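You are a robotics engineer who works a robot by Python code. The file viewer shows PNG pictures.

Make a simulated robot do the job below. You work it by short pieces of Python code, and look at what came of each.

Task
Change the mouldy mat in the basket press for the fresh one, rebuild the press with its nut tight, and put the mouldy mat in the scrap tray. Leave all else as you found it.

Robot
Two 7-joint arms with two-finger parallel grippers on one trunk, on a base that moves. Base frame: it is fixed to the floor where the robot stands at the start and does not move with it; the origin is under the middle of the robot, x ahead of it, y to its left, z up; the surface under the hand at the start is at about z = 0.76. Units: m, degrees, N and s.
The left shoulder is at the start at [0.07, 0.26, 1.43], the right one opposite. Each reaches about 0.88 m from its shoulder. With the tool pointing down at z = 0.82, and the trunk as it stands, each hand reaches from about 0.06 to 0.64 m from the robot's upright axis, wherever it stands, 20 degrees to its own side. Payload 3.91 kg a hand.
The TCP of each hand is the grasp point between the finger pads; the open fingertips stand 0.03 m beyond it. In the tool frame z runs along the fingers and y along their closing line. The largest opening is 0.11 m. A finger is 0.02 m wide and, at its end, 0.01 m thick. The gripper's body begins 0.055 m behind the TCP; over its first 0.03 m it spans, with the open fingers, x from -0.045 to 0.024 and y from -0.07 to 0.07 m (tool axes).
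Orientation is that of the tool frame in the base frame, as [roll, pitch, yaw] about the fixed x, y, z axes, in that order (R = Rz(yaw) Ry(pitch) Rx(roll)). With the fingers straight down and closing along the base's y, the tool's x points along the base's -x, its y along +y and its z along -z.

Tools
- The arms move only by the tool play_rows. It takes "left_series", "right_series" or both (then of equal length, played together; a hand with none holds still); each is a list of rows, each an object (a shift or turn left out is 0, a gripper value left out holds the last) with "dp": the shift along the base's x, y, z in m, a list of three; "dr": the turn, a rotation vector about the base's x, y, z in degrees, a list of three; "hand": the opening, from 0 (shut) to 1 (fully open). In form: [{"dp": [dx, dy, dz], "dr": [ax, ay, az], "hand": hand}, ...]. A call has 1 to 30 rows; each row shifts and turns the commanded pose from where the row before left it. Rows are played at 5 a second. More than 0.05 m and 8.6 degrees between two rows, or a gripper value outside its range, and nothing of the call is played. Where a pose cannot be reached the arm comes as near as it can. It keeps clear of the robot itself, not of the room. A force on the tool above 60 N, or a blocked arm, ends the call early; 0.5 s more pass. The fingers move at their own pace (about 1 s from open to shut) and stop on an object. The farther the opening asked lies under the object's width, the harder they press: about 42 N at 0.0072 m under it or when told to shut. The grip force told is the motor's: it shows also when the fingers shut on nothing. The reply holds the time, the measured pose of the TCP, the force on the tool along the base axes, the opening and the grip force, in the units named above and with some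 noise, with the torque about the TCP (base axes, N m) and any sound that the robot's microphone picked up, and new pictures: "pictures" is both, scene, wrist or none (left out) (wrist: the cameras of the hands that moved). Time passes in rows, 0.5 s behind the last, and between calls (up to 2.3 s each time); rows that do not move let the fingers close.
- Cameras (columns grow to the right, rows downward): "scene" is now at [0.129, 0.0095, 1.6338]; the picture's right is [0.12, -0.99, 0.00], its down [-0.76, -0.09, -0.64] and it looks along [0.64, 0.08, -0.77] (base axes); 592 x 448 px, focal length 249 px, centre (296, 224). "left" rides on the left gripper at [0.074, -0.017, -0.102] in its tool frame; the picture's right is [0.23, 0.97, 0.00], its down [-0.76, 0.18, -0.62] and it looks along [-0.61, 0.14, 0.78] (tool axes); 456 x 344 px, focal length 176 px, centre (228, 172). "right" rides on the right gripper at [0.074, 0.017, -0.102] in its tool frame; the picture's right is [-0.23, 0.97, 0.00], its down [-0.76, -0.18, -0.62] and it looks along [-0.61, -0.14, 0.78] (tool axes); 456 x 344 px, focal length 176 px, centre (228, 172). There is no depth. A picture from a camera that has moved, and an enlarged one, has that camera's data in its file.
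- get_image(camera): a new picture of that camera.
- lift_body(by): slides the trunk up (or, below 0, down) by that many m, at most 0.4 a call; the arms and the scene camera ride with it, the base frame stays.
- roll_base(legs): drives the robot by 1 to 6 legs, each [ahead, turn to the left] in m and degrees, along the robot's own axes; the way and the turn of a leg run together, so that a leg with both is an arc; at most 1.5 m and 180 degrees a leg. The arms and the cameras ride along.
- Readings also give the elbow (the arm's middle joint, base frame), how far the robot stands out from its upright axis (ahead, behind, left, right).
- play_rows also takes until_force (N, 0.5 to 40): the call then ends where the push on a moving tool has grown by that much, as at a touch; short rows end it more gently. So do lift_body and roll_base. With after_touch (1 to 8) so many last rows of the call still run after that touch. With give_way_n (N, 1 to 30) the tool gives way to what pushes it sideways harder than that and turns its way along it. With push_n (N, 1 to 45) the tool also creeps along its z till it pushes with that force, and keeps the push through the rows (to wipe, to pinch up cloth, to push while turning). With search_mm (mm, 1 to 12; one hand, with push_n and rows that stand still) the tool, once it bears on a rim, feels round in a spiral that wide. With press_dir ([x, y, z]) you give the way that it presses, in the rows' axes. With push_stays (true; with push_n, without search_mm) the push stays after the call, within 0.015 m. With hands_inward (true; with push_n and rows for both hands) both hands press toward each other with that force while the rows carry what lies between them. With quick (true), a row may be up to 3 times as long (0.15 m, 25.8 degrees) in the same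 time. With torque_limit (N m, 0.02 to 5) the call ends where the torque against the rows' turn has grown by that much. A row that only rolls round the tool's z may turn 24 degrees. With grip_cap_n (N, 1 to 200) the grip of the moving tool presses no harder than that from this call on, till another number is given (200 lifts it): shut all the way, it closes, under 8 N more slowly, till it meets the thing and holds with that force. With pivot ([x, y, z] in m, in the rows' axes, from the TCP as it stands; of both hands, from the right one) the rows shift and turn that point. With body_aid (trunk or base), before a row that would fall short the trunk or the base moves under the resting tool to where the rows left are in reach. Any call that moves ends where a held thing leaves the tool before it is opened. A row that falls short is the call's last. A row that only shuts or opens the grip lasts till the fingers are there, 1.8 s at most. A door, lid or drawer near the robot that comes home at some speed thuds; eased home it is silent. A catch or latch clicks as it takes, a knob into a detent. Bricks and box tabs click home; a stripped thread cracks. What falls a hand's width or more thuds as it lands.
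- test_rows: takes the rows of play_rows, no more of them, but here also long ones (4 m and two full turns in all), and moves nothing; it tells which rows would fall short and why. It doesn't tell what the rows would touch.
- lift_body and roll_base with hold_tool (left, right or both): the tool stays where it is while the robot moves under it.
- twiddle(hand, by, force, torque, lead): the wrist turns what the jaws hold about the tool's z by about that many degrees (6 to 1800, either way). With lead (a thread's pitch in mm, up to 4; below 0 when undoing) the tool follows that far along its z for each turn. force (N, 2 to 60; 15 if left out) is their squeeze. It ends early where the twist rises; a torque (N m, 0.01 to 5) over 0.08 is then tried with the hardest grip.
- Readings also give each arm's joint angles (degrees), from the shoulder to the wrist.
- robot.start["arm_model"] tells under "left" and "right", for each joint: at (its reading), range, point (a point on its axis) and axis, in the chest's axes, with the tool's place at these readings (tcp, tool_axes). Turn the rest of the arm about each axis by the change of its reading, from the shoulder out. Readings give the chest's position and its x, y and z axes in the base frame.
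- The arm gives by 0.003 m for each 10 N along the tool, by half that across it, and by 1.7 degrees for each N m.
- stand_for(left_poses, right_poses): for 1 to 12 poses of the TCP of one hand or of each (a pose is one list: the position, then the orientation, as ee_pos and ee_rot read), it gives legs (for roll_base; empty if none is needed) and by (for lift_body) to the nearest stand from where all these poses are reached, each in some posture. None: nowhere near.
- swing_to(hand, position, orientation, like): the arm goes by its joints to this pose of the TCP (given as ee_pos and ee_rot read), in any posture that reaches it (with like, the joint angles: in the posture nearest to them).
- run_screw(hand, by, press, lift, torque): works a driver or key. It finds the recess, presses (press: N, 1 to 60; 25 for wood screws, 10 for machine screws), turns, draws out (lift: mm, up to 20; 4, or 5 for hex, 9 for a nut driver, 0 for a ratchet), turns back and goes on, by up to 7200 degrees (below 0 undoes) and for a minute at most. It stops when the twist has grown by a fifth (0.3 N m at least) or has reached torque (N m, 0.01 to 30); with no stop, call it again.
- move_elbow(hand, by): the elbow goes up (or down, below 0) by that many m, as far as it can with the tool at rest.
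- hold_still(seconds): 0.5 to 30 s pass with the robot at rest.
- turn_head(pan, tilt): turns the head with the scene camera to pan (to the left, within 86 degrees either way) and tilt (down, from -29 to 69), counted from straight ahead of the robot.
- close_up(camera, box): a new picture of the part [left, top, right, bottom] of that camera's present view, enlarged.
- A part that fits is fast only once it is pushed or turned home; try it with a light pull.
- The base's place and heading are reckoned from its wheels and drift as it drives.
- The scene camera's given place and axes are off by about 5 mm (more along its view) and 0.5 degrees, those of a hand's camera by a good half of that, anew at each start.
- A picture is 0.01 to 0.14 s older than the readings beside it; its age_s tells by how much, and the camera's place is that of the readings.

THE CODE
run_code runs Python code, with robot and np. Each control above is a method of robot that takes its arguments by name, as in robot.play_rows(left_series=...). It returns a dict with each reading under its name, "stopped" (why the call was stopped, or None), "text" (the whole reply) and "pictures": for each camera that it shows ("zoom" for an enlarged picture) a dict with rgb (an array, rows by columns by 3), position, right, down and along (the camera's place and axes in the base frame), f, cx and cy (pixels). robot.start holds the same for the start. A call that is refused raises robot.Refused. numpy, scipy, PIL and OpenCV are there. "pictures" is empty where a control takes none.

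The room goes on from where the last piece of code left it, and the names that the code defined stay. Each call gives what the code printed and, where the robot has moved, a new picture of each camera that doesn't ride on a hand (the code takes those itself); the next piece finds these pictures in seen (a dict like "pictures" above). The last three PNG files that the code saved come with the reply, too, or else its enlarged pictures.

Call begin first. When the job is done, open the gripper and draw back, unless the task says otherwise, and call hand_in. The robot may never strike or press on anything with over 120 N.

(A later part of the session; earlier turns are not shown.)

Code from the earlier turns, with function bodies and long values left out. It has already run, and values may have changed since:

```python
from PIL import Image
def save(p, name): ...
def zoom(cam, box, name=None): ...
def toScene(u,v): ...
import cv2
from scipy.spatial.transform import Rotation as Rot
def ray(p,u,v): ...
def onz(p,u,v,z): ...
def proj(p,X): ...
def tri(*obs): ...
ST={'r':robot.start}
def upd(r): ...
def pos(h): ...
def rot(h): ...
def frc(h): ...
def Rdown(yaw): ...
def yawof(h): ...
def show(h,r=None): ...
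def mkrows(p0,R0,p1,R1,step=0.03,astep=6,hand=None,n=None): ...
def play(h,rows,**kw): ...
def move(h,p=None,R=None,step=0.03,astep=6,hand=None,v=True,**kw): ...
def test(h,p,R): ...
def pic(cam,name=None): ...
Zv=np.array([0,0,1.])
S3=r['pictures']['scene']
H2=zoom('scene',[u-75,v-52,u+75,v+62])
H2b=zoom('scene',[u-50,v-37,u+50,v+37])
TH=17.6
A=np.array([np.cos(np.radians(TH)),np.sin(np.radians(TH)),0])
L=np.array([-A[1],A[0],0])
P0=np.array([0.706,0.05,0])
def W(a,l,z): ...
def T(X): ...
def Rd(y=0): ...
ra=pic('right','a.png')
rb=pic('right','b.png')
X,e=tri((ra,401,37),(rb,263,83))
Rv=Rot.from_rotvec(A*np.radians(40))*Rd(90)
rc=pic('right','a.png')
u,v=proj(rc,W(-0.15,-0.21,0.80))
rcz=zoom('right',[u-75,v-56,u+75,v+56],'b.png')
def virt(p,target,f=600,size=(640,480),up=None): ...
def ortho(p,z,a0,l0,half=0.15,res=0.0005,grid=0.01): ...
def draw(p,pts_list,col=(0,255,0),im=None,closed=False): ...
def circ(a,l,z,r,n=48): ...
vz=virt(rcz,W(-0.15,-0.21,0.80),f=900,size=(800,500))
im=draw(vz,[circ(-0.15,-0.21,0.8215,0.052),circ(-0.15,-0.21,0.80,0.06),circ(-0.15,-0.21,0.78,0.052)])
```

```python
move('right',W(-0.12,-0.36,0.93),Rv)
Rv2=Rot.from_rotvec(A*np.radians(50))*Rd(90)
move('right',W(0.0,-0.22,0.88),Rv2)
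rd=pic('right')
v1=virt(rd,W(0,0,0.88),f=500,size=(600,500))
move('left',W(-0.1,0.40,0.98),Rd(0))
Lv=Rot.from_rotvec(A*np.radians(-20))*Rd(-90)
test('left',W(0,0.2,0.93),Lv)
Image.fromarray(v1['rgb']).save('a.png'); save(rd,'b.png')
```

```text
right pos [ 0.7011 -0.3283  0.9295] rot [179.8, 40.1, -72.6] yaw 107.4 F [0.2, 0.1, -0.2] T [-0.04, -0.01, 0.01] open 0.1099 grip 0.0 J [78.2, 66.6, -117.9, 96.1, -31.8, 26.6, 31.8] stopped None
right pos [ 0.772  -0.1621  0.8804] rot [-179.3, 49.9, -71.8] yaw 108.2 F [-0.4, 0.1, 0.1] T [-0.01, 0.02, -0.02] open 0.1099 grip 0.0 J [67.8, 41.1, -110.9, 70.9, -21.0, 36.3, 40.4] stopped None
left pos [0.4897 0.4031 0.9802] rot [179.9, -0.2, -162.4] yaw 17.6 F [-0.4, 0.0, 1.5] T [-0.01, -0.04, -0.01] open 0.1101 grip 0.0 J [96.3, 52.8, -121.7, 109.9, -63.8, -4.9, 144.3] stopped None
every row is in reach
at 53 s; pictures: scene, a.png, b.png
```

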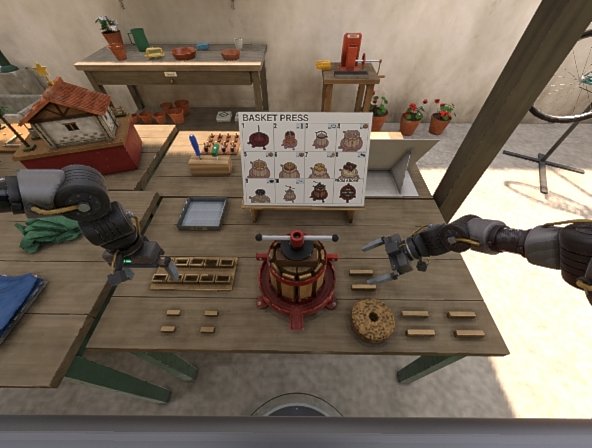

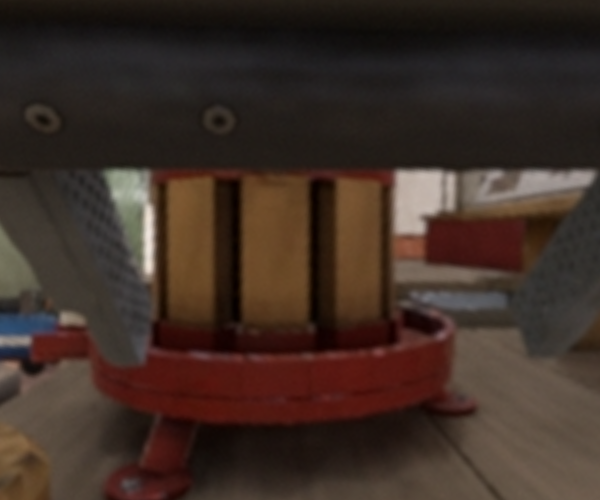

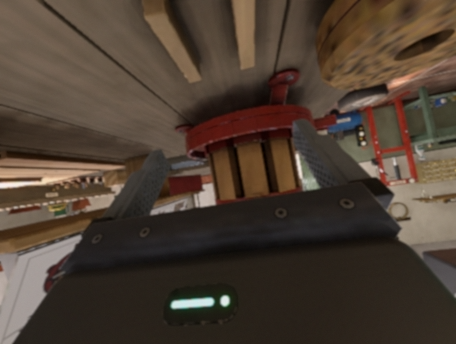

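```python
Lv=Rot.from_rotvec(A*np.radians(-40))*Rd(-90)
move('left',W(0,0.22,1.01),Lv)
la=pic('left'); u,v=proj(la,W(0,0,0.92)); laz=zoom('left',[u-85,v-64,u+85,v+64])
move('right',W(0.0,-0.22,1.01),Rv)
re_=pic('right'); u,v=proj(re_,W(0,0,0.92)); raz=zoom('right',[u-85,v-64,u+85,v+64])
vL=virt(laz,W(0,0,0.92),f=900,size=(700,700)); vR=virt(raz,W(0,0,0.92),f=900,size=(700,700))
Image.fromarray(np.hstack([vL['rgb'],vR['rgb']])).save('a.png')
```

```text
left pos [0.6377 0.2592 1.012 ] rot [179.9, 40.1, 107.5] yaw -72.5 F [0.4, -0.4, 0.5] T [0.02, 0.0, 0.03] open 0.1101 grip 0.0 J [89.8, 43.0, -116.0, 92.9, -31.7, 23.7, 55.6] stopped None
right pos [ 0.7744 -0.1569  1.0092] rot [179.4, 40.2, -73.1] yaw 106.9 F [-0.4, -0.4, 0.3] T [0.02, 0.01, 0.0] open 0.1099 grip 0.1 J [86.1, 46.7, -111.1, 90.6, -36.3, 25.0, 50.9] stopped None
at 58 s; pictures: scene, a.png
```

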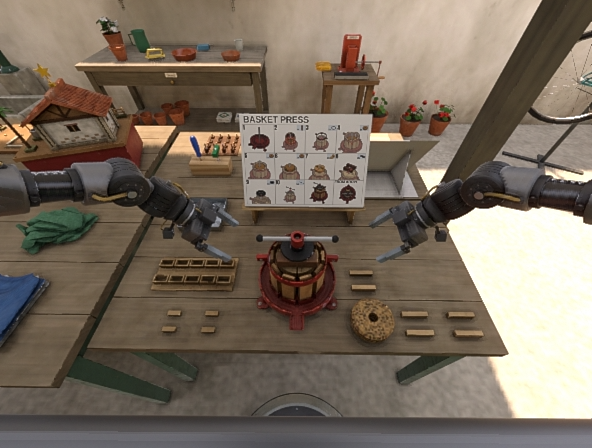

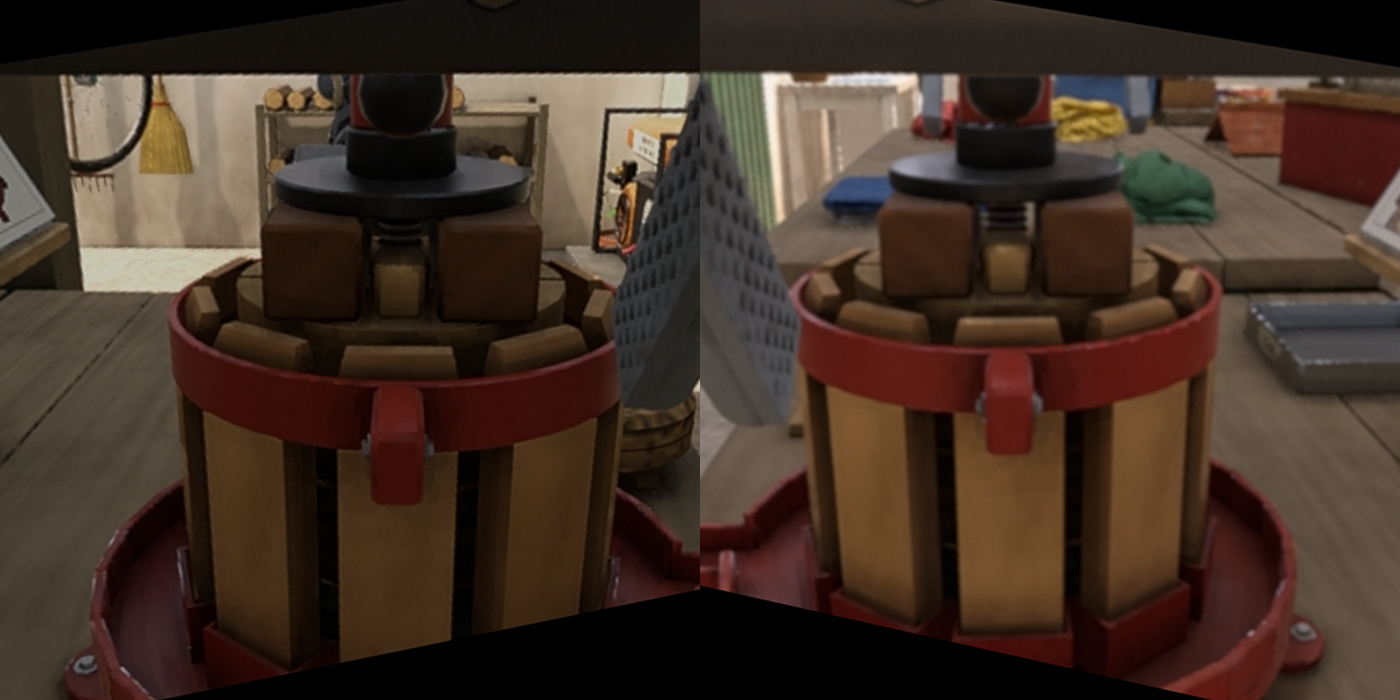

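```python
Lv3=Rot.from_rotvec(A*np.radians(-25))*Rd(-90); Rv3=Rot.from_rotvec(A*np.radians(25))*Rd(90)
move('left',W(-0.017,0.15,1.10),Lv3)
lb=pic('left'); u,v=proj(lb,W(-0.017,0,0.98)); lbz=zoom('left',[u-85,v-64,u+85,v+64])
move('right',W(-0.017,-0.15,1.10),Rv3)
rf=pic('right'); u,v=proj(rf,W(-0.017,0,0.98)); rbz=zoom('right',[u-85,v-64,u+85,v+64])
vL2=virt(lbz,W(-0.017,0,0.98),f=900,size=(700,700)); vR2=virt(rbz,W(-0.017,0,0.98),f=900,size=(700,700))
Image.fromarray(np.hstack([vL2['rgb'],vR2['rgb']])).save('a.png')
```

```text
left pos [0.6462 0.1863 1.1022] rot [179.9, 24.9, 107.6] yaw -72.4 F [-0.9, 0.3, 0.0] T [0.02, 0.05, -0.04] open 0.1101 grip 0.0 J [103.1, 31.5, -113.4, 102.7, -47.4, 15.1, 74.5] stopped None
right pos [ 0.7349 -0.0987  1.1029] rot [-179.6, 24.8, -71.9] yaw 108.1 F [1.2, 0.1, -0.1] T [0.01, 0.01, 0.0] open 0.1099 grip 0.1 J [99.9, 37.4, -107.6, 104.3, -53.4, 13.8, 70.1] stopped None
at 61 s; pictures: scene, a.png
```

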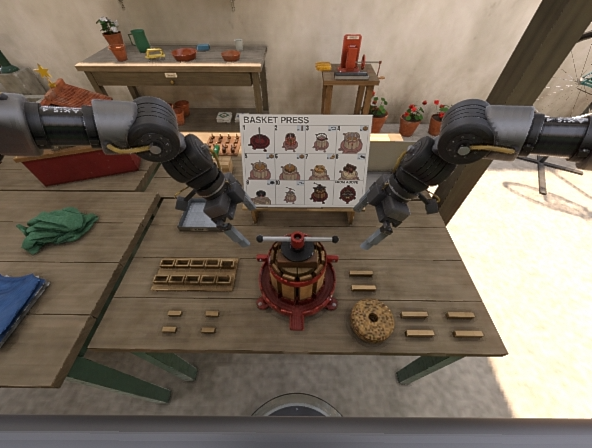

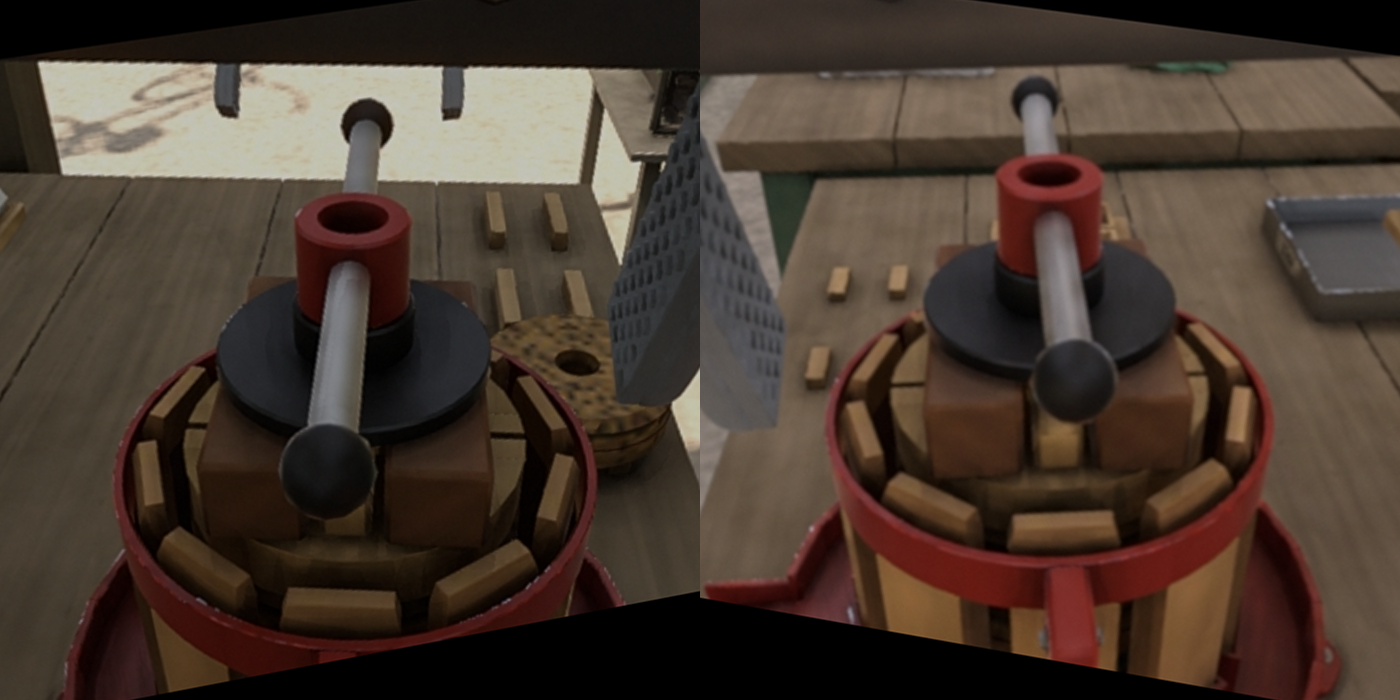

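```python
def tr(n,*o):
    X,e=tri(*o); print(n,T(X),e); return T(X)
nt=tr('nut top',(vL2,353,218),(vR2,350,173))
bl=tr('ball L',(vL2,328,471),(vR2,335,98))
br=tr('ball R',(vL2,367,124),(vR2,375,380))
tr('nut top w scene',(vL2,353,218),(vR2,350,173),(H2,285,120))
tr('stave top L',(vL2,343,592),(vL,399,349))
tr('stave top R',(vR2,364,514),(vR,309,319))
tr('block corner bottom L-front',(vL2,483,546),(vL,538,320))
tr('block corner top L-front',(vL2,492,478),(vL,541,224))
tr('mat hole',(vL2,577,362),(rb,263,83),(ra,401,37))
ca,cl=nt[0],nt[1]
for v_,n in [(vL2,'a'),(vR2,'b')]:
    pass
ims=[]
for v_ in (vL,vR,vL2,vR2):
    ims.append(draw(v_,[circ(ca,cl,nt[2],0.0175),circ(ca,cl,0.944,0.086),circ(ca,cl,0.99,0.047),circ(ca,cl,0.82,0.115)]))
Image.fromarray(np.vstack([np.hstack(ims[:2]),np.hstack(ims[2:])])).save('a.png')
```

```text
nut top [-0.0174  0.016   1.04  ] [0.0014, 0.0014]
ball L [-0.0177  0.1149  1.0305] [0.0013, 0.0013]
ball R [-0.0174 -0.0841  1.0298] [0.0015, 0.0015]
nut top w scene [-0.0188  0.0137  1.0386] [0.0001, 0.0036, 0.0037]
stave top L [-0.0195  0.0816  0.9502] [0.0002, 0.0002]
stave top R [-0.0158 -0.0497  0.9488] [0.0004, 0.0004]
block corner bottom L-front [-0.0624  0.0659  0.9553] [0.0009, 0.0009]
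block corner top L-front [-0.0613  0.069   0.9868] [0.0002, 0.0002]
mat hole [-0.1498 -0.2108  0.8249] [0.0009, 0.0016, 0.0007]
at 61 s; pictures: a.png
```

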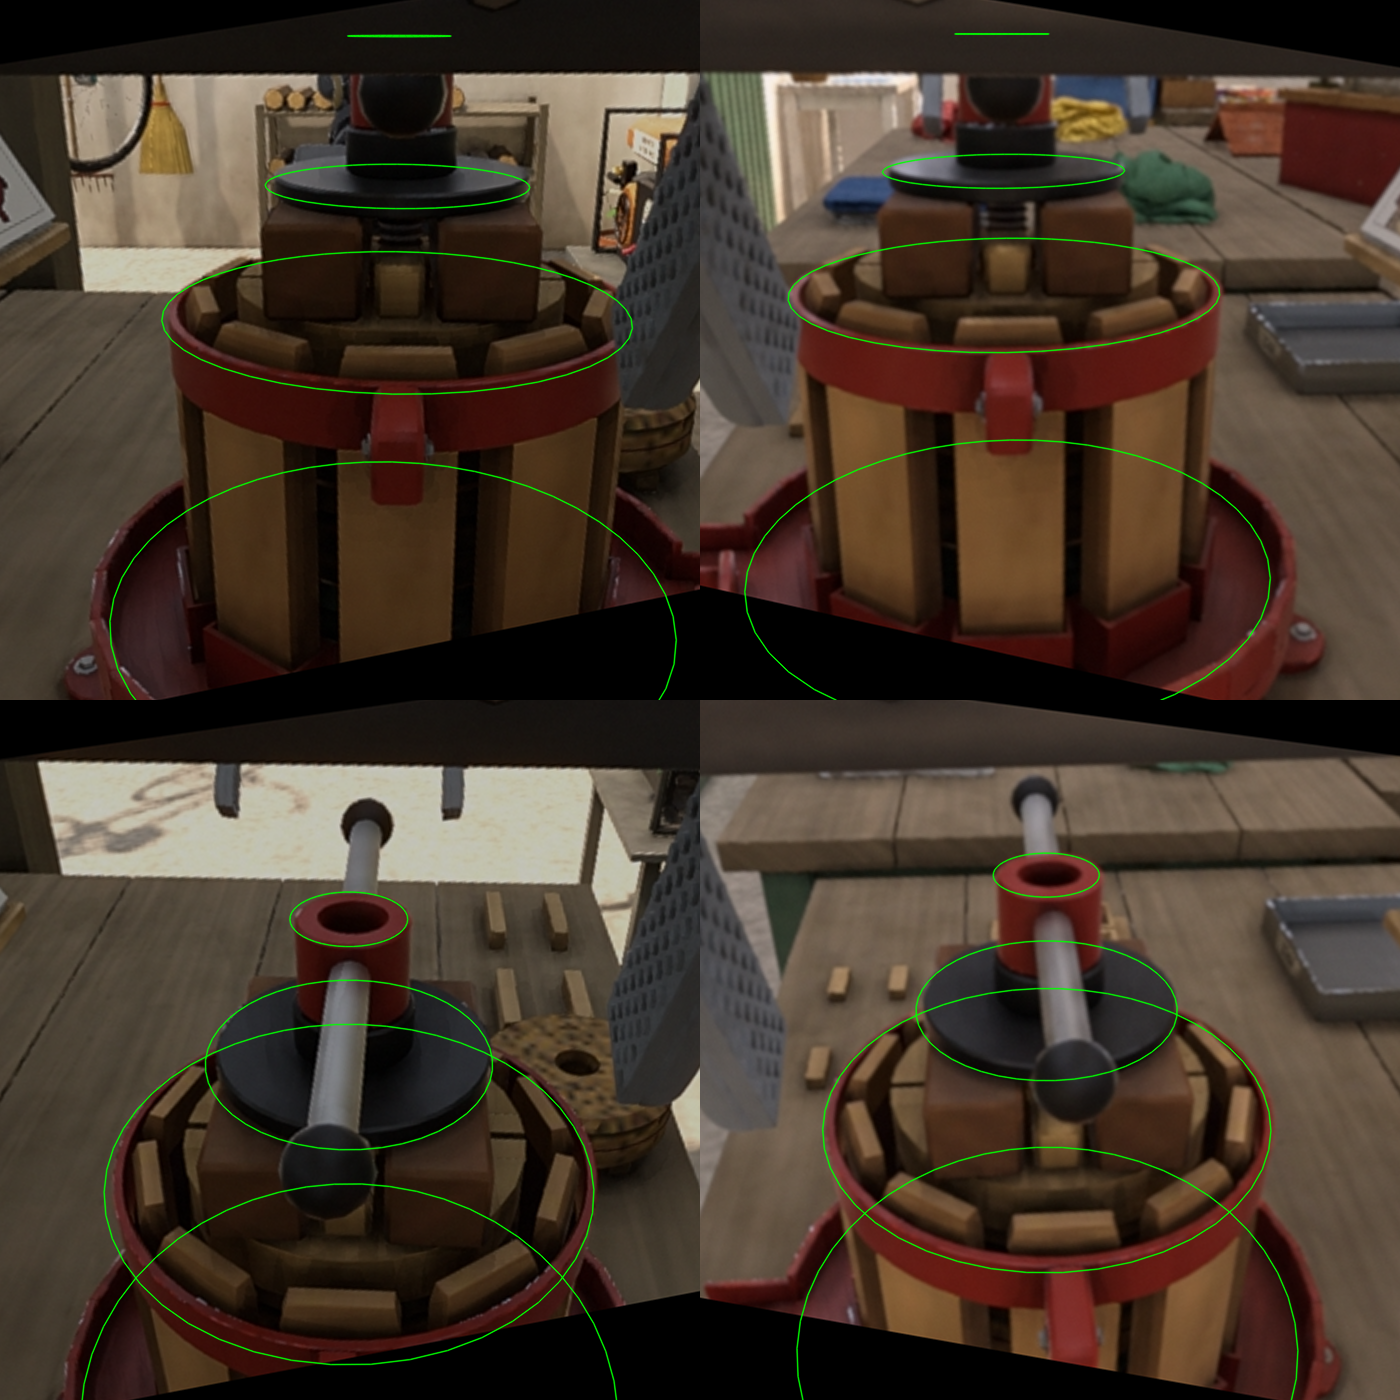

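```python
P0=W(-0.0175,0.0155,0); print(P0)
def gam(im,g=0.45): return (255*(im/255.)**g).astype(np.uint8)
move('left',W(0,0.22,1.08),Lv3); move('right',W(0,-0.26,1.08),Rv3)
def Rtilt(az,tilt,flip=False):
    # hand stands at azimuth az (deg from +a toward +l) from a target, fingers lean toward the target by tilt; camera on the outer side
    R=Rd(az+180+(180 if flip else 0))
    d=np.cos(np.radians(az))*A+np.sin(np.radians(az))*L
    ax=np.cross(Zv,d)
    return Rot.from_rotvec(ax*np.radians(tilt))*R
print(Rtilt(90,40).as_matrix()-Lv.as_matrix())
def pol(az,r,z): return W(r*np.cos(np.radians(az)),r*np.sin(np.radians(az)),z)
move('left',pol(108,0.22,0.95),Rtilt(108,40))
move('left',pol(108,0.17,0.90),Rtilt(108,40))
lc=pic('left'); u,v=proj(lc,pol(108,0.06,0.87)); lcz=zoom('left',[u-60,v-45,u+60,v+45])
vv=virt(lcz,pol(108,0.06,0.87),f=900,size=(700,600))
Image.fromarray(np.hstack([vv['rgb'],gam(vv['rgb'])])).save('a.png')
```

```text
[0.6846 0.0595 0.    ]
left pos [0.6186 0.2696 1.0794] rot [-179.8, 25.1, 107.6] yaw -72.4 F [0.6, -0.2, -0.3] T [0.01, -0.04, 0.0] open 0.1101 grip 0.1 J [101.8, 41.4, -116.1, 102.1, -48.1, 17.2, 63.4] stopped None
right pos [ 0.7624 -0.1875  1.0825] rot [179.8, 24.8, -72.4] yaw 107.6 F [-0.4, 0.2, 0.2] T [0.0, 0.01, 0.01] open 0.1099 grip 0.0 J [99.0, 47.8, -109.9, 101.8, -55.1, 17.5, 57.7] stopped None
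[[-0. -0.  0.]
 [-0.  0.  0.]
 [ 0. -0.  0.]]
left pos [0.557  0.2375 0.9529] rot [-179.7, 39.9, 125.5] yaw -54.5 F [-0.4, 0.5, 0.1] T [-0.02, 0.0, -0.04] open 0.1101 grip 0.0 J [75.6, 53.0, -113.2, 111.4, -22.2, -4.4, 63.7] stopped None
left pos [0.5837 0.1977 0.8989] rot [179.8, 40.0, 125.7] yaw -54.3 F [0.3, 0.0, -0.6] T [-0.06, -0.01, 0.0] open 0.1101 grip 0.1 J [68.4, 43.9, -112.0, 103.0, -18.0, -7.4, 62.5] stopped None
at 66 s; pictures: scene, a.png
```

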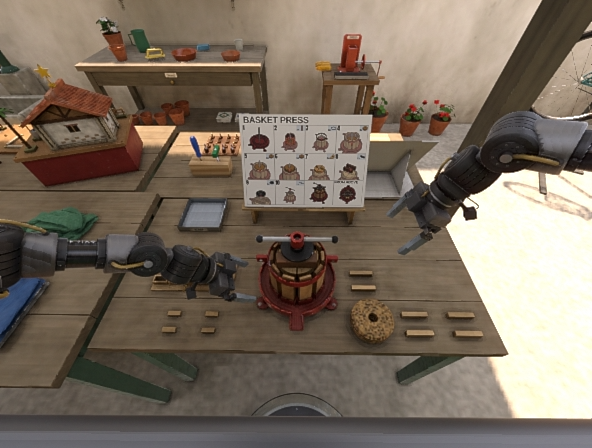

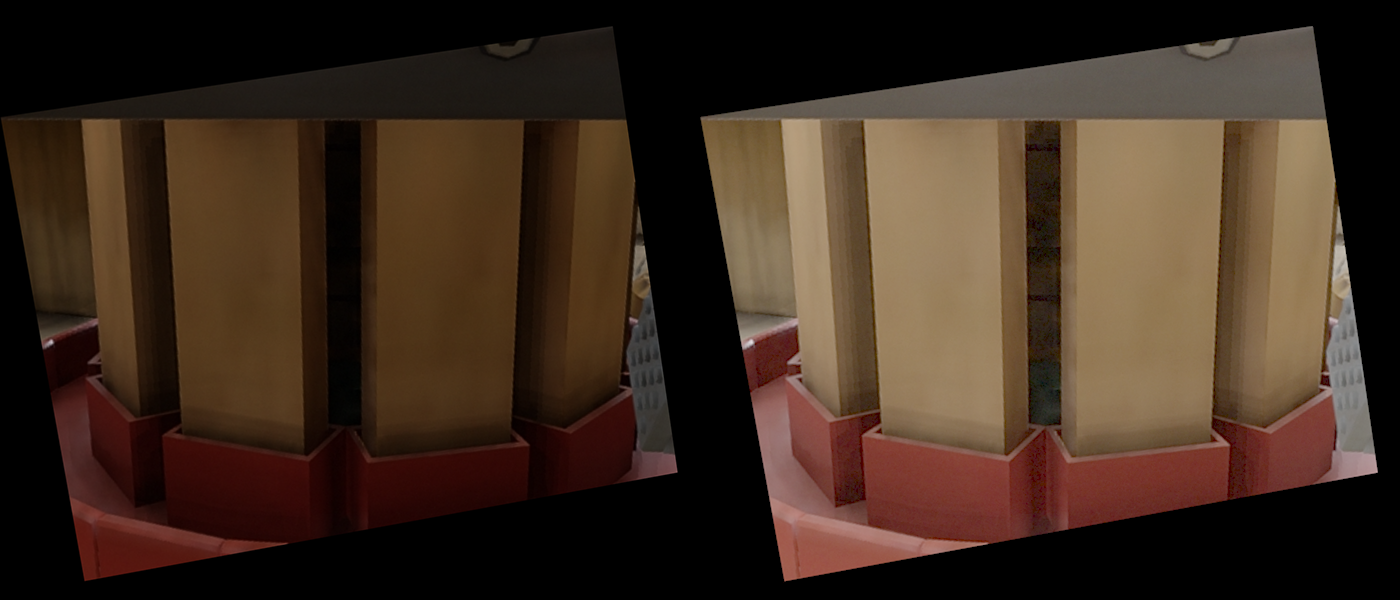

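```python
move('left',pol(108,0.24,0.97),Rtilt(108,40))
move('left',W(-0.08,0.36,1.0),Rd(-45))
move('right',W(0,-0.15,1.11),Rd(90))
move('right',W(0,0,1.10),Rd(90))
NV=[]
for y in (90,180,270):
    move('right',W(0,0,1.10),Rd(y),astep=8)
    move('right',W(0,0,1.10),Rd(y),v=False)
    p=pic('right'); u,v=proj(p,W(0,0,1.04)); z=zoom('right',[u-40,v-30,u+40,v+30]); NV.append((z,pos('right'),rot('right')))
Image.fromarray(np.hstack([draw(z[0],[circ(0,0,1.04,0.0175)]) for z in NV])).save('a.png')
```

```text
left pos [0.5436 0.254  0.9685] rot [179.7, 40.0, 125.7] yaw -54.3 F [0.2, 0.1, -0.3] T [0.0, -0.02, 0.0] open 0.1101 grip 0.1 J [75.9, 57.5, -110.5, 114.3, -25.1, -3.8, 63.1] stopped None
left pos [0.5009 0.3775 1.0005] rot [-179.8, 0.0, 152.4] yaw -27.6 F [0.1, 0.4, 0.2] T [0.0, 0.02, 0.0] open 0.1101 grip 0.0 J [96.7, 51.0, -116.6, 112.8, -68.6, -4.1, 104.3] stopped None
right pos [ 0.7286 -0.0829  1.1091] rot [-179.9, 0.1, -72.8] yaw 107.2 F [-0.5, -0.4, 0.8] T [0.0, -0.02, 0.01] open 0.1099 grip 0.1 J [107.6, 18.7, -112.5, 99.9, -70.7, 13.5, 81.0] stopped None
right pos [0.6849 0.058  1.0997] rot [179.9, 0.0, -72.2] yaw 107.8 F [0.0, 0.0, -0.1] T [0.02, 0.02, -0.02] open 0.1099 grip 0.0 J [104.6, -2.5, -110.2, 82.7, -71.2, 17.1, 85.7] stopped None
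right pos [0.6851 0.0607 1.0996] rot [179.9, 0.0, -72.2] yaw 107.8 F [0.7, -0.1, -0.3] T [0.0, 0.0, 0.02] open 0.1099 grip 0.1 J [104.5, -2.8, -110.2, 82.3, -71.2, 17.2, 85.6] stopped None
right pos [0.683  0.0568 1.1026] rot [-179.8, -0.1, 17.8] yaw -162.2 F [0.3, 0.3, -1.2] T [0.05, 0.0, 0.0] open 0.1099 grip 0.0 J [112.8, -5.2, -123.4, 87.0, -55.3, 24.3, 3.3] stopped None
right pos [0.6854 0.0584 1.0997] rot [179.9, 0.1, 107.3] yaw -72.7 F [-0.3, 0.3, 0.0] T [0.0, -0.01, -0.02] open 0.1099 grip 0.1 J [114.7, -6.9, -128.2, 86.9, -49.9, 26.5, -84.3] stopped None
at 80 s; pictures: scene, a.png
```

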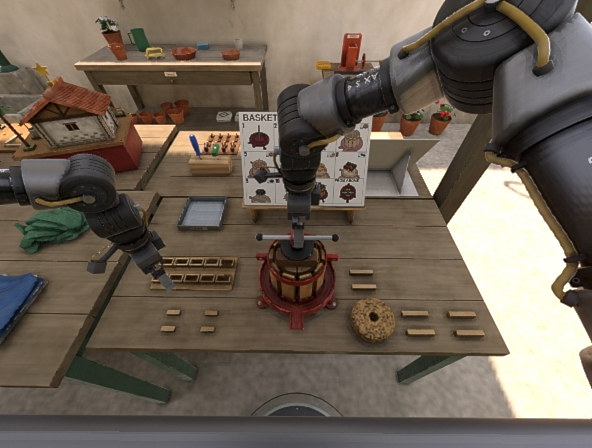

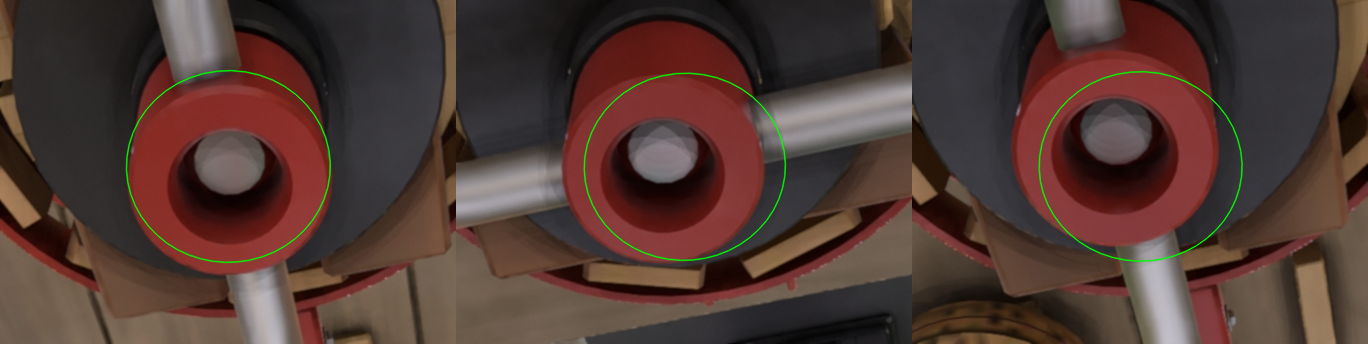

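```python
for (z,p,R),uv in zip(NV,[(230,183),(209,174),(203,155)]):
    print(T(onz(z,*uv,1.04)),T(p))
print(tr('nut',*[(z[0],)+uv for z,uv in zip(NV,[(230,183),(209,174),(203,155)])]))
for i in range(4):
    r=upd(robot.hold_still(seconds=0.5)); print(T(pos('right')),r['right_ee_rot'],r['right_contact_force'],r['right_ft_torque'],T(pos('left')),r['chest position'])
print(r['text'])
```

```text
[0.0001 0.0021 1.04  ] [0.0011 0.001  1.0994]
[0.0004 0.0034 1.04  ] [0.0001 0.0033 1.0999]
[-0.0035  0.004   1.04  ] [ 0.0009 -0.0011  1.0994]
nut [-0.0013  0.0033  1.0381] [0.0017, 0.0009, 0.0024]
[-0.0013  0.0033  1.0381]
[ 0.0011 -0.0012  1.0994] [-180.0, 0.1, 107.9] [0.1, 0.3, 0.0] [0.03, -0.02, 0.0] [-0.0786  0.3588  1.0003] [0.1811, -0.1037, 1.3415]
[ 0.001  -0.0013  1.0994] [-180.0, 0.1, 107.9] [-0.1, 0.2, 0.0] [0.05, -0.02, 0.0] [-0.0786  0.3588  1.0003] [0.1811, -0.1037, 1.3415]
[ 0.001  -0.0013  1.0994] [-180.0, 0.1, 107.9] [0.2, -0.9, -0.5] [0.0, -0.02, 0.01] [-0.0786  0.3589  1.0003] [0.1811, -0.1037, 1.3415]
[ 0.0011 -0.0012  1.0994] [-180.0, 0.1, 107.9] [-0.5, -0.2, 0.2] [-0.02, 0.01, -0.03] [-0.0787  0.3589  1.0003] [0.1811, -0.1037, 1.3415]
clock: 82.3
left_ee_pos: [0.5011, 0.3778, 1.0003]
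left_ee_rot: [-179.9, -0.1, 152.4]
left_contact_force: [0.5, 0.3, 0.7]
left_mean force: [-0.56, -0.17, 0.01]
left_ft_torque: [0.0, -0.01, -0.07]
left_opening: 0.1101
left_finger_force: 0.0
left_joint angles: [96.3, 50.9, -116.7, 112.6, -68.3, -4.3, 104.1]
left_elbow: [0.3285, 0.508, 1.3568]
right_ee_pos: [0.686, 0.0587, 1.0994]
right_ee_rot: [-180.0, 0.1, 107.9]
right_contact_force: [-0.5, -0.2, 0.2]
right_mean force: [0.1, -0.22, -0.01]
right_ft_torque: [-0.02, 0.01, -0.03]
right_opening: 0.1099
right_finger_force: 0.0
right_joint angles: [114.7, -7.1, -128.3, 86.8, -49.8, 26.6, -84.7]
right_elbow: [0.6349, -0.1556, 1.4792]
trunk travel left (down, up): [-0.852, 0.088]
robot x, y, heading: [0.1828, -0.1013, 18.1]
stands out: [0.6, 0.284, 0.615, 0.323]
chest position: [0.1811, -0.1037, 1.3415]
chest axes: [[0.9505, 0.3106, -0.0002], [-0.3106, 0.9505, -0.0002], [0.0001, 0.0002, 1.0]]
head pan, tilt: [-0.1, 49.9]
stops so far: 1
at 82 s; pictures: scene
```

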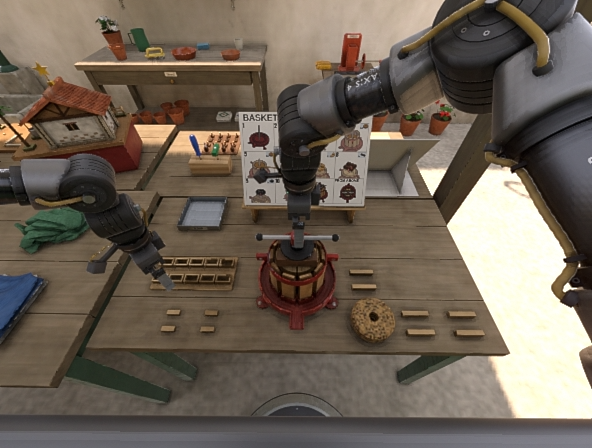

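```python
ZR={'dp':[0,0,0],'dr':[0,0,0]}
def settle(h,n=2,**kw): return upd(robot.play_rows(**{h+'_series':[dict(ZR) for i in range(n)]},**kw))
def mf(h):
    r=ST['r']; return np.array(r.get(h+'_mean force',r[h+'_contact_force']),float)
def TV(v): v=np.asarray(v,float); return np.array([v@A,v@L,v[2]])
def sh(h,tag=''):
    r=ST['r']; R=rot(h).as_matrix()
    print(tag,h[0],'T',T(pos(h)),'yaw %.1f'%((yawof(h)-TH+180)%360-180),'z',TV(R[:,2]).round(3),'F',TV(mf(h)).round(1),'M',TV(r[h+'_ft_torque']).round(2),'op',r[h+'_opening'],'g',r[h+'_finger_force'],'J7',r[h+'_joint angles'][6], ('STOP '+str(r['stopped'])) if r['stopped'] else '', extra(r))
def extra(r):
    ls=[x for x in r['text'].split('\n') if not any(x.startswith(k) for k in ('clock','left_','right_','trunk travel','robot x','stands out','chest','head pan','stops so far','left joints allow','right joints allow'))]
    return ' | '.join(ls)
def go(h,p=None,R=None,step=0.03,astep=7,hand=None,tol=0.0007,v=True,fix=2,**kw):
    p=pos(h) if p is None else np.array(p,float); R=rot(h) if R is None else R
    rows=mkrows(pos(h),rot(h),p,R,step,astep,hand)+[dict(ZR) for i in range(3)]
    r=play(h,rows,**kw)
    for i in range(fix):
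        if r['stopped']: break
        e=np.linalg.norm(p-pos(h)); ea=np.degrees((R*rot(h).inv()).magnitude())
        if (e<tol and ea<0.35) or e>0.012 or ea>4: break
        r=play(h,mkrows(pos(h),rot(h),p,R,n=1)+[dict(ZR) for i in range(3)],**kw)
    e=np.linalg.norm(p-pos(h))
    if v or (e>0.004 and not r['stopped']): sh(h,'' if e<0.004 or r['stopped'] else 'OFF %.3f'%e)
    return r
def grip(h,w,cap=None,n=3,v=True):
    kw={} if cap is None else {'grip_cap_n':cap}
    r=upd(robot.play_rows(**{h+'_series':[{'hand':float(np.clip(w/0.11,0,1))}]+[dict(ZR) for i in range(n)]},**kw))
    if v: sh(h,'grip')
    return r
def rel(h,d=(0,0,0),dyaw=0,n=1,tail=3,v=True,**kw):
    dp=(d[0]*A+d[1]*L+d[2]*Zv)/n
    rows=[{'dp':list(map(float,dp)),'dr':[0,0,float(dyaw/n)]} for i in range(n)]+[dict(ZR) for i in range(tail)]
    r=play(h,rows,**kw)
    if v: sh(h)
    return r
P0=W(-0.0015,0.003,0)
go('right',W(0,0,1.10),Rd(180),astep=8,fix=0,v=False); go('right',W(0,0,1.10),Rd(90),astep=8,hand=0.06/0.11)
go('right',W(0,0,1.043),Rd(90),step=0.01,until_force=8)
grip('right',0.0,cap=15,n=6)
p=pic('right','a.png')
```

```text
r T [-0.0011  0.0018  1.0997] yaw 90.2 z [ 0.    -0.002 -1.   ] F [0.1 0.  0. ] M [ 0.    0.01 -0.02] op 0.0601 g 0.1 J7 87.0  
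 r T [ 0.0001 -0.0006  1.0427] yaw 90.2 z [ 0.    -0.002 -1.   ] F [ 0.2 -0.2 -0.5] M [-0.03 -0.02 -0.02] op 0.0601 g 0.0 J7 86.0  
grip r T [-0.0012 -0.0015  1.0427] yaw 90.1 z [-0.003  0.003 -1.   ] F [-0.5 -0.2  0.1] M [ 0.04 -0.01 -0.01] op 0.0342 g 12.6 J7 86.1
at 97 s; pictures: scene, a.png
```

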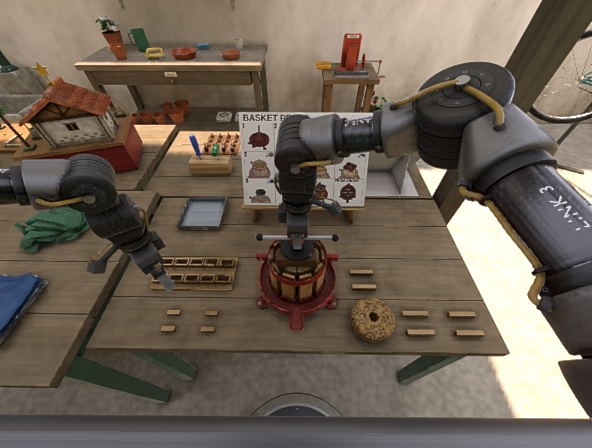

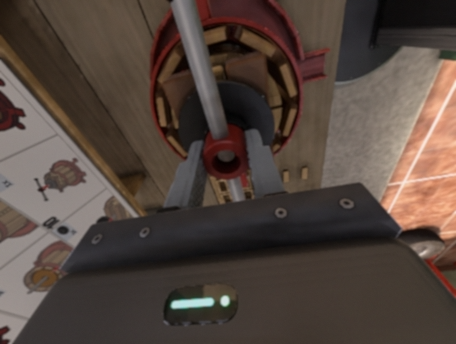

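```python
grip('right',0.0,cap=200)
for i in range(4):
    r=rel('right',dyaw=5,n=2,torque_limit=2.5)
    if r['stopped']: break
p=pic('right','a.png')
```

```text
grip r T [-0.0012 -0.0015  1.0427] yaw 90.1 z [-0.003  0.003 -1.   ] F [-1.5 -0.8  0. ] M [-0.02 -0.1   0.06] op 0.0338 g 41.3 J7 86.1  
 r T [-0.0012 -0.0015  1.0428] yaw 94.7 z [-0.     0.003 -1.   ] F [-3.5 -1.5  0.3] M [ 0.01 -0.18 -0.03] op 0.0338 g 41.1 J7 81.7  
 r T [-0.0011 -0.0015  1.0429] yaw 99.8 z [-0.002  0.003 -1.   ] F [-3.7 -1.2 -0.2] M [0.03 0.16 0.  ] op 0.0338 g 40.7 J7 76.8  
 r T [-0.0011 -0.0014  1.0431] yaw 105.1 z [-0.003  0.003 -1.   ] F [-3.8 -2.8 -0.2] M [-0.02  0.56  0.06] op 0.0338 g 40.9 J7 72.6  
 r T [0.0003 0.0004 1.0428] yaw 109.9 z [-0.003  0.003 -1.   ] F [-4.  -1.1 -0.2] M [ 0.12 -0.73 -0.07] op 0.0338 g 41.1 J7 68.1
at 102 s; pictures: scene, a.png
```

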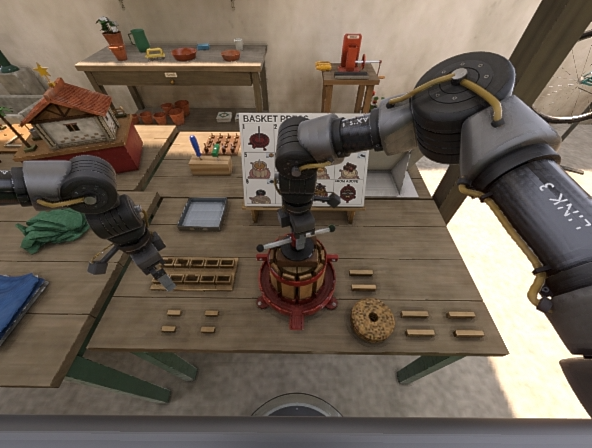

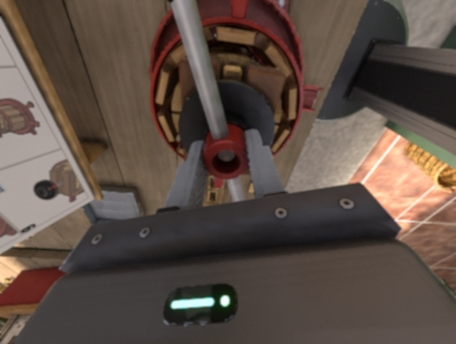

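```python
for i in range(4):
    r=rel('right',d=(0,0,0.0003),dyaw=40,n=6,torque_limit=1.5)
    if r['stopped']: break
p=pic('right'); u,v=proj(p,W(0,0,1.04)); z=zoom('right',[u-40,v-30,u+40,v+30],'a.png')
```

```text
r T [0.0006 0.0006 1.0432] yaw 150.0 z [-0.006 -0.    -1.   ] F [-3.9 -1.   0.1] M [ 0.19 -0.01 -0.04] op 0.0338 g 41.3 J7 31.2  
 r T [0.0006 0.0003 1.0451] yaw -169.9 z [-0.002 -0.    -1.   ] F [-3.2 -0.5 -0.1] M [0.44 0.28 0.06] op 0.0338 g 40.9 J7 -7.1  
 r T [0.0005 0.0006 1.0455] yaw -130.0 z [-0.002 -0.003 -1.   ] F [-4.  -0.9  1.4] M [-0.01 -0.06  0.  ] op 0.0338 g 41.4 J7 -47.4  
 r T [-0.0011 -0.0009  1.0466] yaw -89.9 z [ 0.    -0.003 -1.   ] F [-3.4 -1.3  2. ] M [-0.   -0.01 -0.06] op 0.0338 g 40.9 J7 -87.1
at 110 s; pictures: scene, a.png
```

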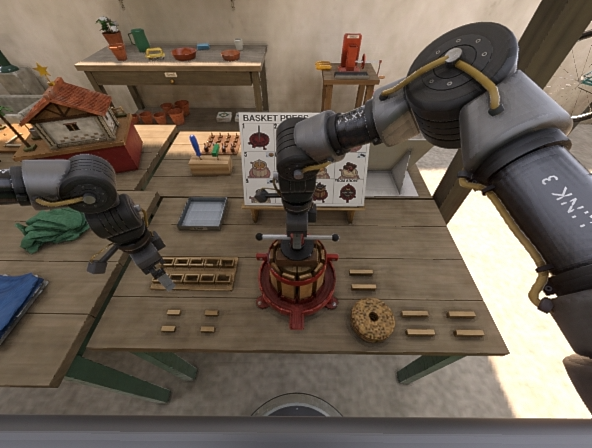

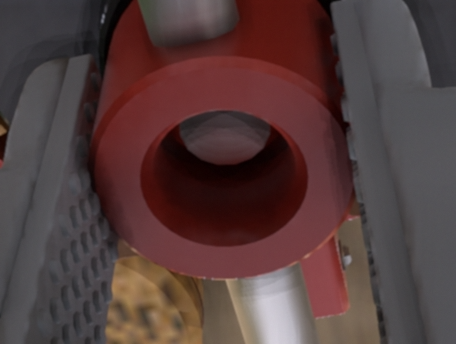

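```python
def pulltest(h,dz=0.003):
    z0=pos(h)[2]; f0=mf(h)[2]
    rel(h,d=(0,0,dz),n=2,tail=4,v=False); z1=pos(h)[2]; f1=mf(h)[2]
    print('pull: dz %.4f  Fz %.1f -> %.1f'%(z1-z0,f0,f1)); return z1-z0,f1
def regrip(h,yaw_from,yaw_to,znew):
    grip(h,0.06,n=1,v=False)
    go(h,W(0,0,znew+0.045),Rd(yaw_from),fix=0,v=False)
    go(h,W(0,0,znew+0.045),Rd((yaw_from+yaw_to)/2),astep=8,fix=0,v=False)
    go(h,W(0,0,znew+0.045),Rd(yaw_to),astep=8,fix=0,v=False)
    r=go(h,W(-0.0005,0,znew),Rd(yaw_to),step=0.01,until_force=8,fix=1,v=False)
    assert not r['stopped'], r['stopped']
    grip(h,0.0,n=4)
pulltest('right'); rel('right',d=(0,0,-0.003),n=2)
z=pos('right')[2]
regrip('right',270,90,z)
for i in range(3):
    r=rel('right',d=(0,0,0.0013),dyaw=60,n=9,torque_limit=1.5)
    if r['stopped']: break
pulltest('right')
p=pic('right'); u,v=proj(p,W(0,0,1.04)); z=zoom('right',[u-40,v-30,u+40,v+30],'a.png')
```

```text
pull: dz 0.0001  Fz 2.0 -> -5.1
 r T [-0.0011 -0.0009  1.0467] yaw -89.8 z [ 0.    -0.003 -1.   ] F [-3.6 -1.2  2.5] M [-0.01  0.03  0.02] op 0.0338 g 41.2 J7 -87.1  
OFF 0.005 r T [0.0032 0.0019 1.0883] yaw -90.1 z [-0.002  0.005 -1.   ] F [-0.2  0.2  0.4] M [ 0.01 -0.04 -0.01] op 0.0601 g 0.0 J7 -86.6  
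grip r T [-0.0002  0.0008  1.0467] yaw 90.3 z [ 0.002  0.    -1.   ] F [-0.8 -0.6 -0.1] M [-0.04  0.03  0.02] op 0.0342 g 42.4 J7 85.3  
 r T [-0.0012  0.0004  1.0488] yaw 150.3 z [-0.001 -0.002 -1.   ] F [-3.3  1.2 -0.7] M [ 0.2   0.07 -0.02] op 0.0342 g 41.6 J7 31.0  
 r T [ 0.0004 -0.      1.0476] yaw -149.7 z [-0.002 -0.001 -1.   ] F [-3.8 -2.5  0.1] M [ 0.4   0.2  -0.03] op 0.0342 g 42.7 J7 -26.9  
 r T [-0.0013 -0.0004  1.0488] yaw -89.8 z [ 0.    -0.002 -1.   ] F [-1.5 -2.2 -2.2] M [ 0.14 -0.03  0.04] op 0.0342 g 42.3 J7 -86.3  
pull: dz 0.0000  Fz -2.2 -> -9.1
at 135 s; pictures: scene, a.png
```

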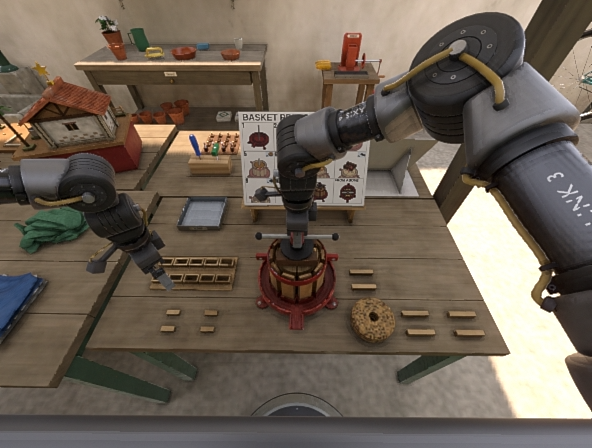

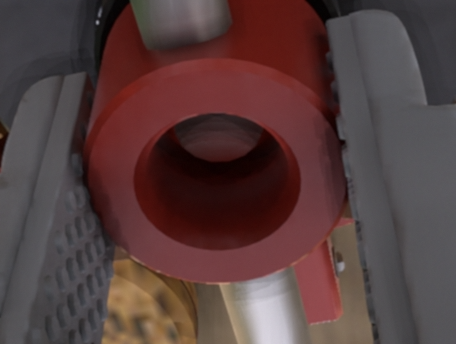

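```python
rel('right',d=(0,0,-0.003),n=2)
nhalf=2
for k in range(3):
    z=pos('right')[2]
    regrip('right',270,90,z)
    for i in range(3):
        r=rel('right',d=(0,0,0.001),dyaw=60,n=9,torque_limit=1.5,v=(i==2))
        assert not r['stopped'], r['stopped']
    nhalf+=1
    dz,f=pulltest('right')
    if dz>0.002 and f>-5: print('free?'); break
    rel('right',d=(0,0,-0.003),n=2,v=False)
print(nhalf)
p=pic('right'); u,v=proj(p,W(0,0,1.05)); z=zoom('right',[u-40,v-30,u+40,v+30],'a.png')
```

```text
r T [-0.0014 -0.0004  1.0488] yaw -89.9 z [ 0.    -0.003 -1.   ] F [-1.8 -3.5 -2.5] M [ 0.32  0.18 -0.04] op 0.0342 g 41.6 J7 -86.2  
grip r T [-0.0004 -0.0005  1.0467] yaw 90.1 z [-0.     0.002 -1.   ] F [1.4 1.3 0.5] M [ 0.01  0.01 -0.01] op 0.0341 g 42.1 J7 85.5  
 r T [-0.0004 -0.0011  1.0499] yaw -89.9 z [ 0.    -0.002 -1.   ] F [ 1.  -4.5 -4.4] M [ 0.19  0.13 -0.04] op 0.0341 g 42.1 J7 -86.9  
pull: dz 0.0000  Fz -4.4 -> -11.2
grip r T [-0.0009  0.0001  1.0498] yaw 90.0 z [ 0.002  0.002 -1.   ] F [1.3 1.  0.4] M [-0.    0.03  0.01] op 0.0341 g 41.7 J7 85.7  
 r T [-0.0006 -0.0008  1.052 ] yaw -89.9 z [-0.002 -0.003 -1.   ] F [-1.8 -0.4 -4.9] M [0.25 0.1  0.01] op 0.0337 g 42.7 J7 -87.1  
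pull: dz 0.0000  Fz -4.9 -> -13.3
grip r T [-0.0002  0.0001  1.0509] yaw 90.0 z [-0.002 -0.002 -1.   ] F [-0.1 -0.1  0.3] M [-0.17 -0.08 -0.03] op 0.0341 g 41.4 J7 86.2  
 r T [-0.0012 -0.0013  1.0535] yaw -90.0 z [-0.  0. -1.] F [-1.5 -2.  -2. ] M [ 0.2   0.02 -0.05] op 0.0341 g 41.9 J7 -86.0  
pull: dz 0.0000  Fz -2.0 -> -9.1
5
at 210 s; pictures: scene, a.png
```

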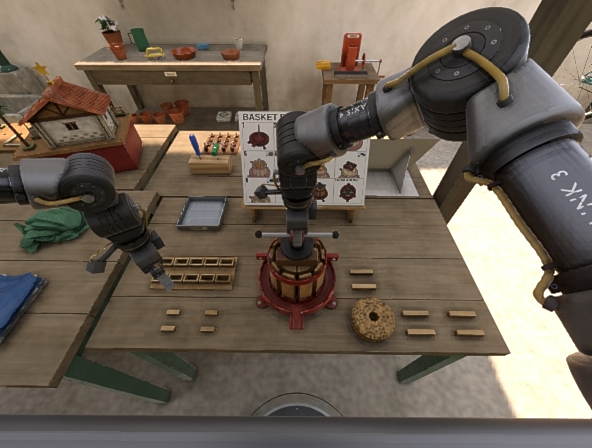

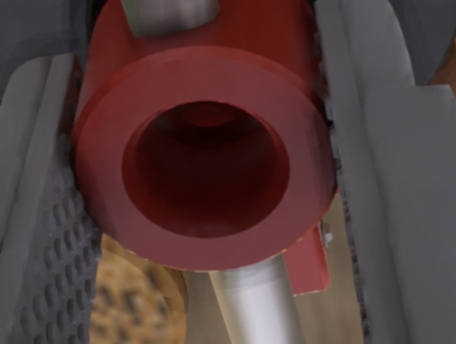

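```python
rel('right',d=(0,0,-0.003),n=2,v=False)
for k in range(4):
    z=pos('right')[2]
    regrip('right',270,90,z)
    for i in range(3):
        r=rel('right',d=(0,0,0.0009),dyaw=60,n=9,torque_limit=1.5,v=True)
        assert not r['stopped'], r['stopped']
    nhalf+=1
    dz,f=pulltest('right')
    if dz>0.0015 and f>-6: print('free?'); break
    rel('right',d=(0,0,-0.003),n=2,v=False)
print(nhalf)
p=pic('right'); u,v=proj(p,W(0,0,1.05)); z=zoom('right',[u-40,v-30,u+40,v+30],'a.png')
```

```text
OFF 0.004 r T [0.0017 0.0019 1.0948] yaw -90.1 z [-0.  0. -1.] F [ 0.1 -0.3  0.3] M [ 0.   -0.02 -0.02] op 0.0602 g 0.1 J7 -86.0  
grip r T [ 0.0002 -0.0015  1.0541] yaw 90.5 z [ 0.002  0.002 -1.   ] F [1.7 1.1 0.4] M [ 0.11  0.02 -0.01] op 0.0339 g 41.8 J7 85.5  
 r T [ 0.0001 -0.0008  1.0555] yaw 150.2 z [ 0.003  0.002 -1.   ] F [6.2 2.7 1.3] M [ 0.06  0.11 -0.02] op 0.0339 g 42.3 J7 30.5  
 r T [ 0.0015 -0.      1.0554] yaw -149.8 z [-0.001  0.002 -1.   ] F [ 5.7  4.8 -0.1] M [0.09 0.   0.03] op 0.0339 g 41.6 J7 -26.5  
 r T [-0.      0.0002  1.0563] yaw -89.9 z [-0.002  0.002 -1.   ] F [ 4.   6.8 -1.6] M [-0.16  0.07  0.01] op 0.0339 g 42.2 J7 -85.9  
pull: dz 0.0000  Fz -1.6 -> -8.8
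grip r T [-0.0003  0.0014  1.0551] yaw 90.0 z [ 0.003 -0.002 -1.   ] F [-0.3  0.9  0.2] M [-0.2  -0.01 -0.03] op 0.034 g 42.2 J7 86.4  
 r T [-0.0005 -0.0003  1.0559] yaw 150.3 z [-0.002  0.003 -1.   ] F [-4.6  0.1  0.6] M [ 0.05 -0.07 -0.1 ] op 0.034 g 42.2 J7 31.0  
 r T [-0.0006 -0.0007  1.0566] yaw -149.6 z [-0.003  0.002 -1.   ] F [-5.5 -2.4  0.6] M [-0.13 -0.09  0.03] op 0.034 g 42.2 J7 -26.6  
 r T [-0.002  -0.0011  1.0573] yaw -89.8 z [-0.003 -0.    -1.   ] F [-2.9 -1.8 -1.8] M [-0.06 -0.05  0.03] op 0.034 g 42.2 J7 -86.6  
pull: dz 0.0000  Fz -1.8 -> -8.8
grip r T [ 0.     -0.0016  1.0559] yaw 90.1 z [ 0.003 -0.005 -1.   ] F [-0.8  1.1  0. ] M [-0.12  0.02 -0.06] op 0.0339 g 42.2 J7 86.3  
 r T [0.0009 0.0004 1.0577] yaw 150.2 z [ 0.006  0.    -1.   ] F [ 1.3  2.5 -0.1] M [0.18 0.03 0.01] op 0.0339 g 41.6 J7 31.9  
 r T [ 0.0006 -0.0002  1.0595] yaw -149.7 z [ 0.003  0.006 -1.   ] F [1.9 2.8 0. ] M [-0.12 -0.06 -0.03] op 0.0339 g 41.9 J7 -25.9  
 r T [0.     0.0003 1.0595] yaw -89.7 z [-0.004  0.005 -1.   ] F [ 1.3  4.3 -1.7] M [-0.03 -0.02 -0.02] op 0.0339 g 41.9 J7 -86.2  
pull: dz 0.0030  Fz -1.7 -> -2.9
free?
8
at 282 s; pictures: scene, a.png
```

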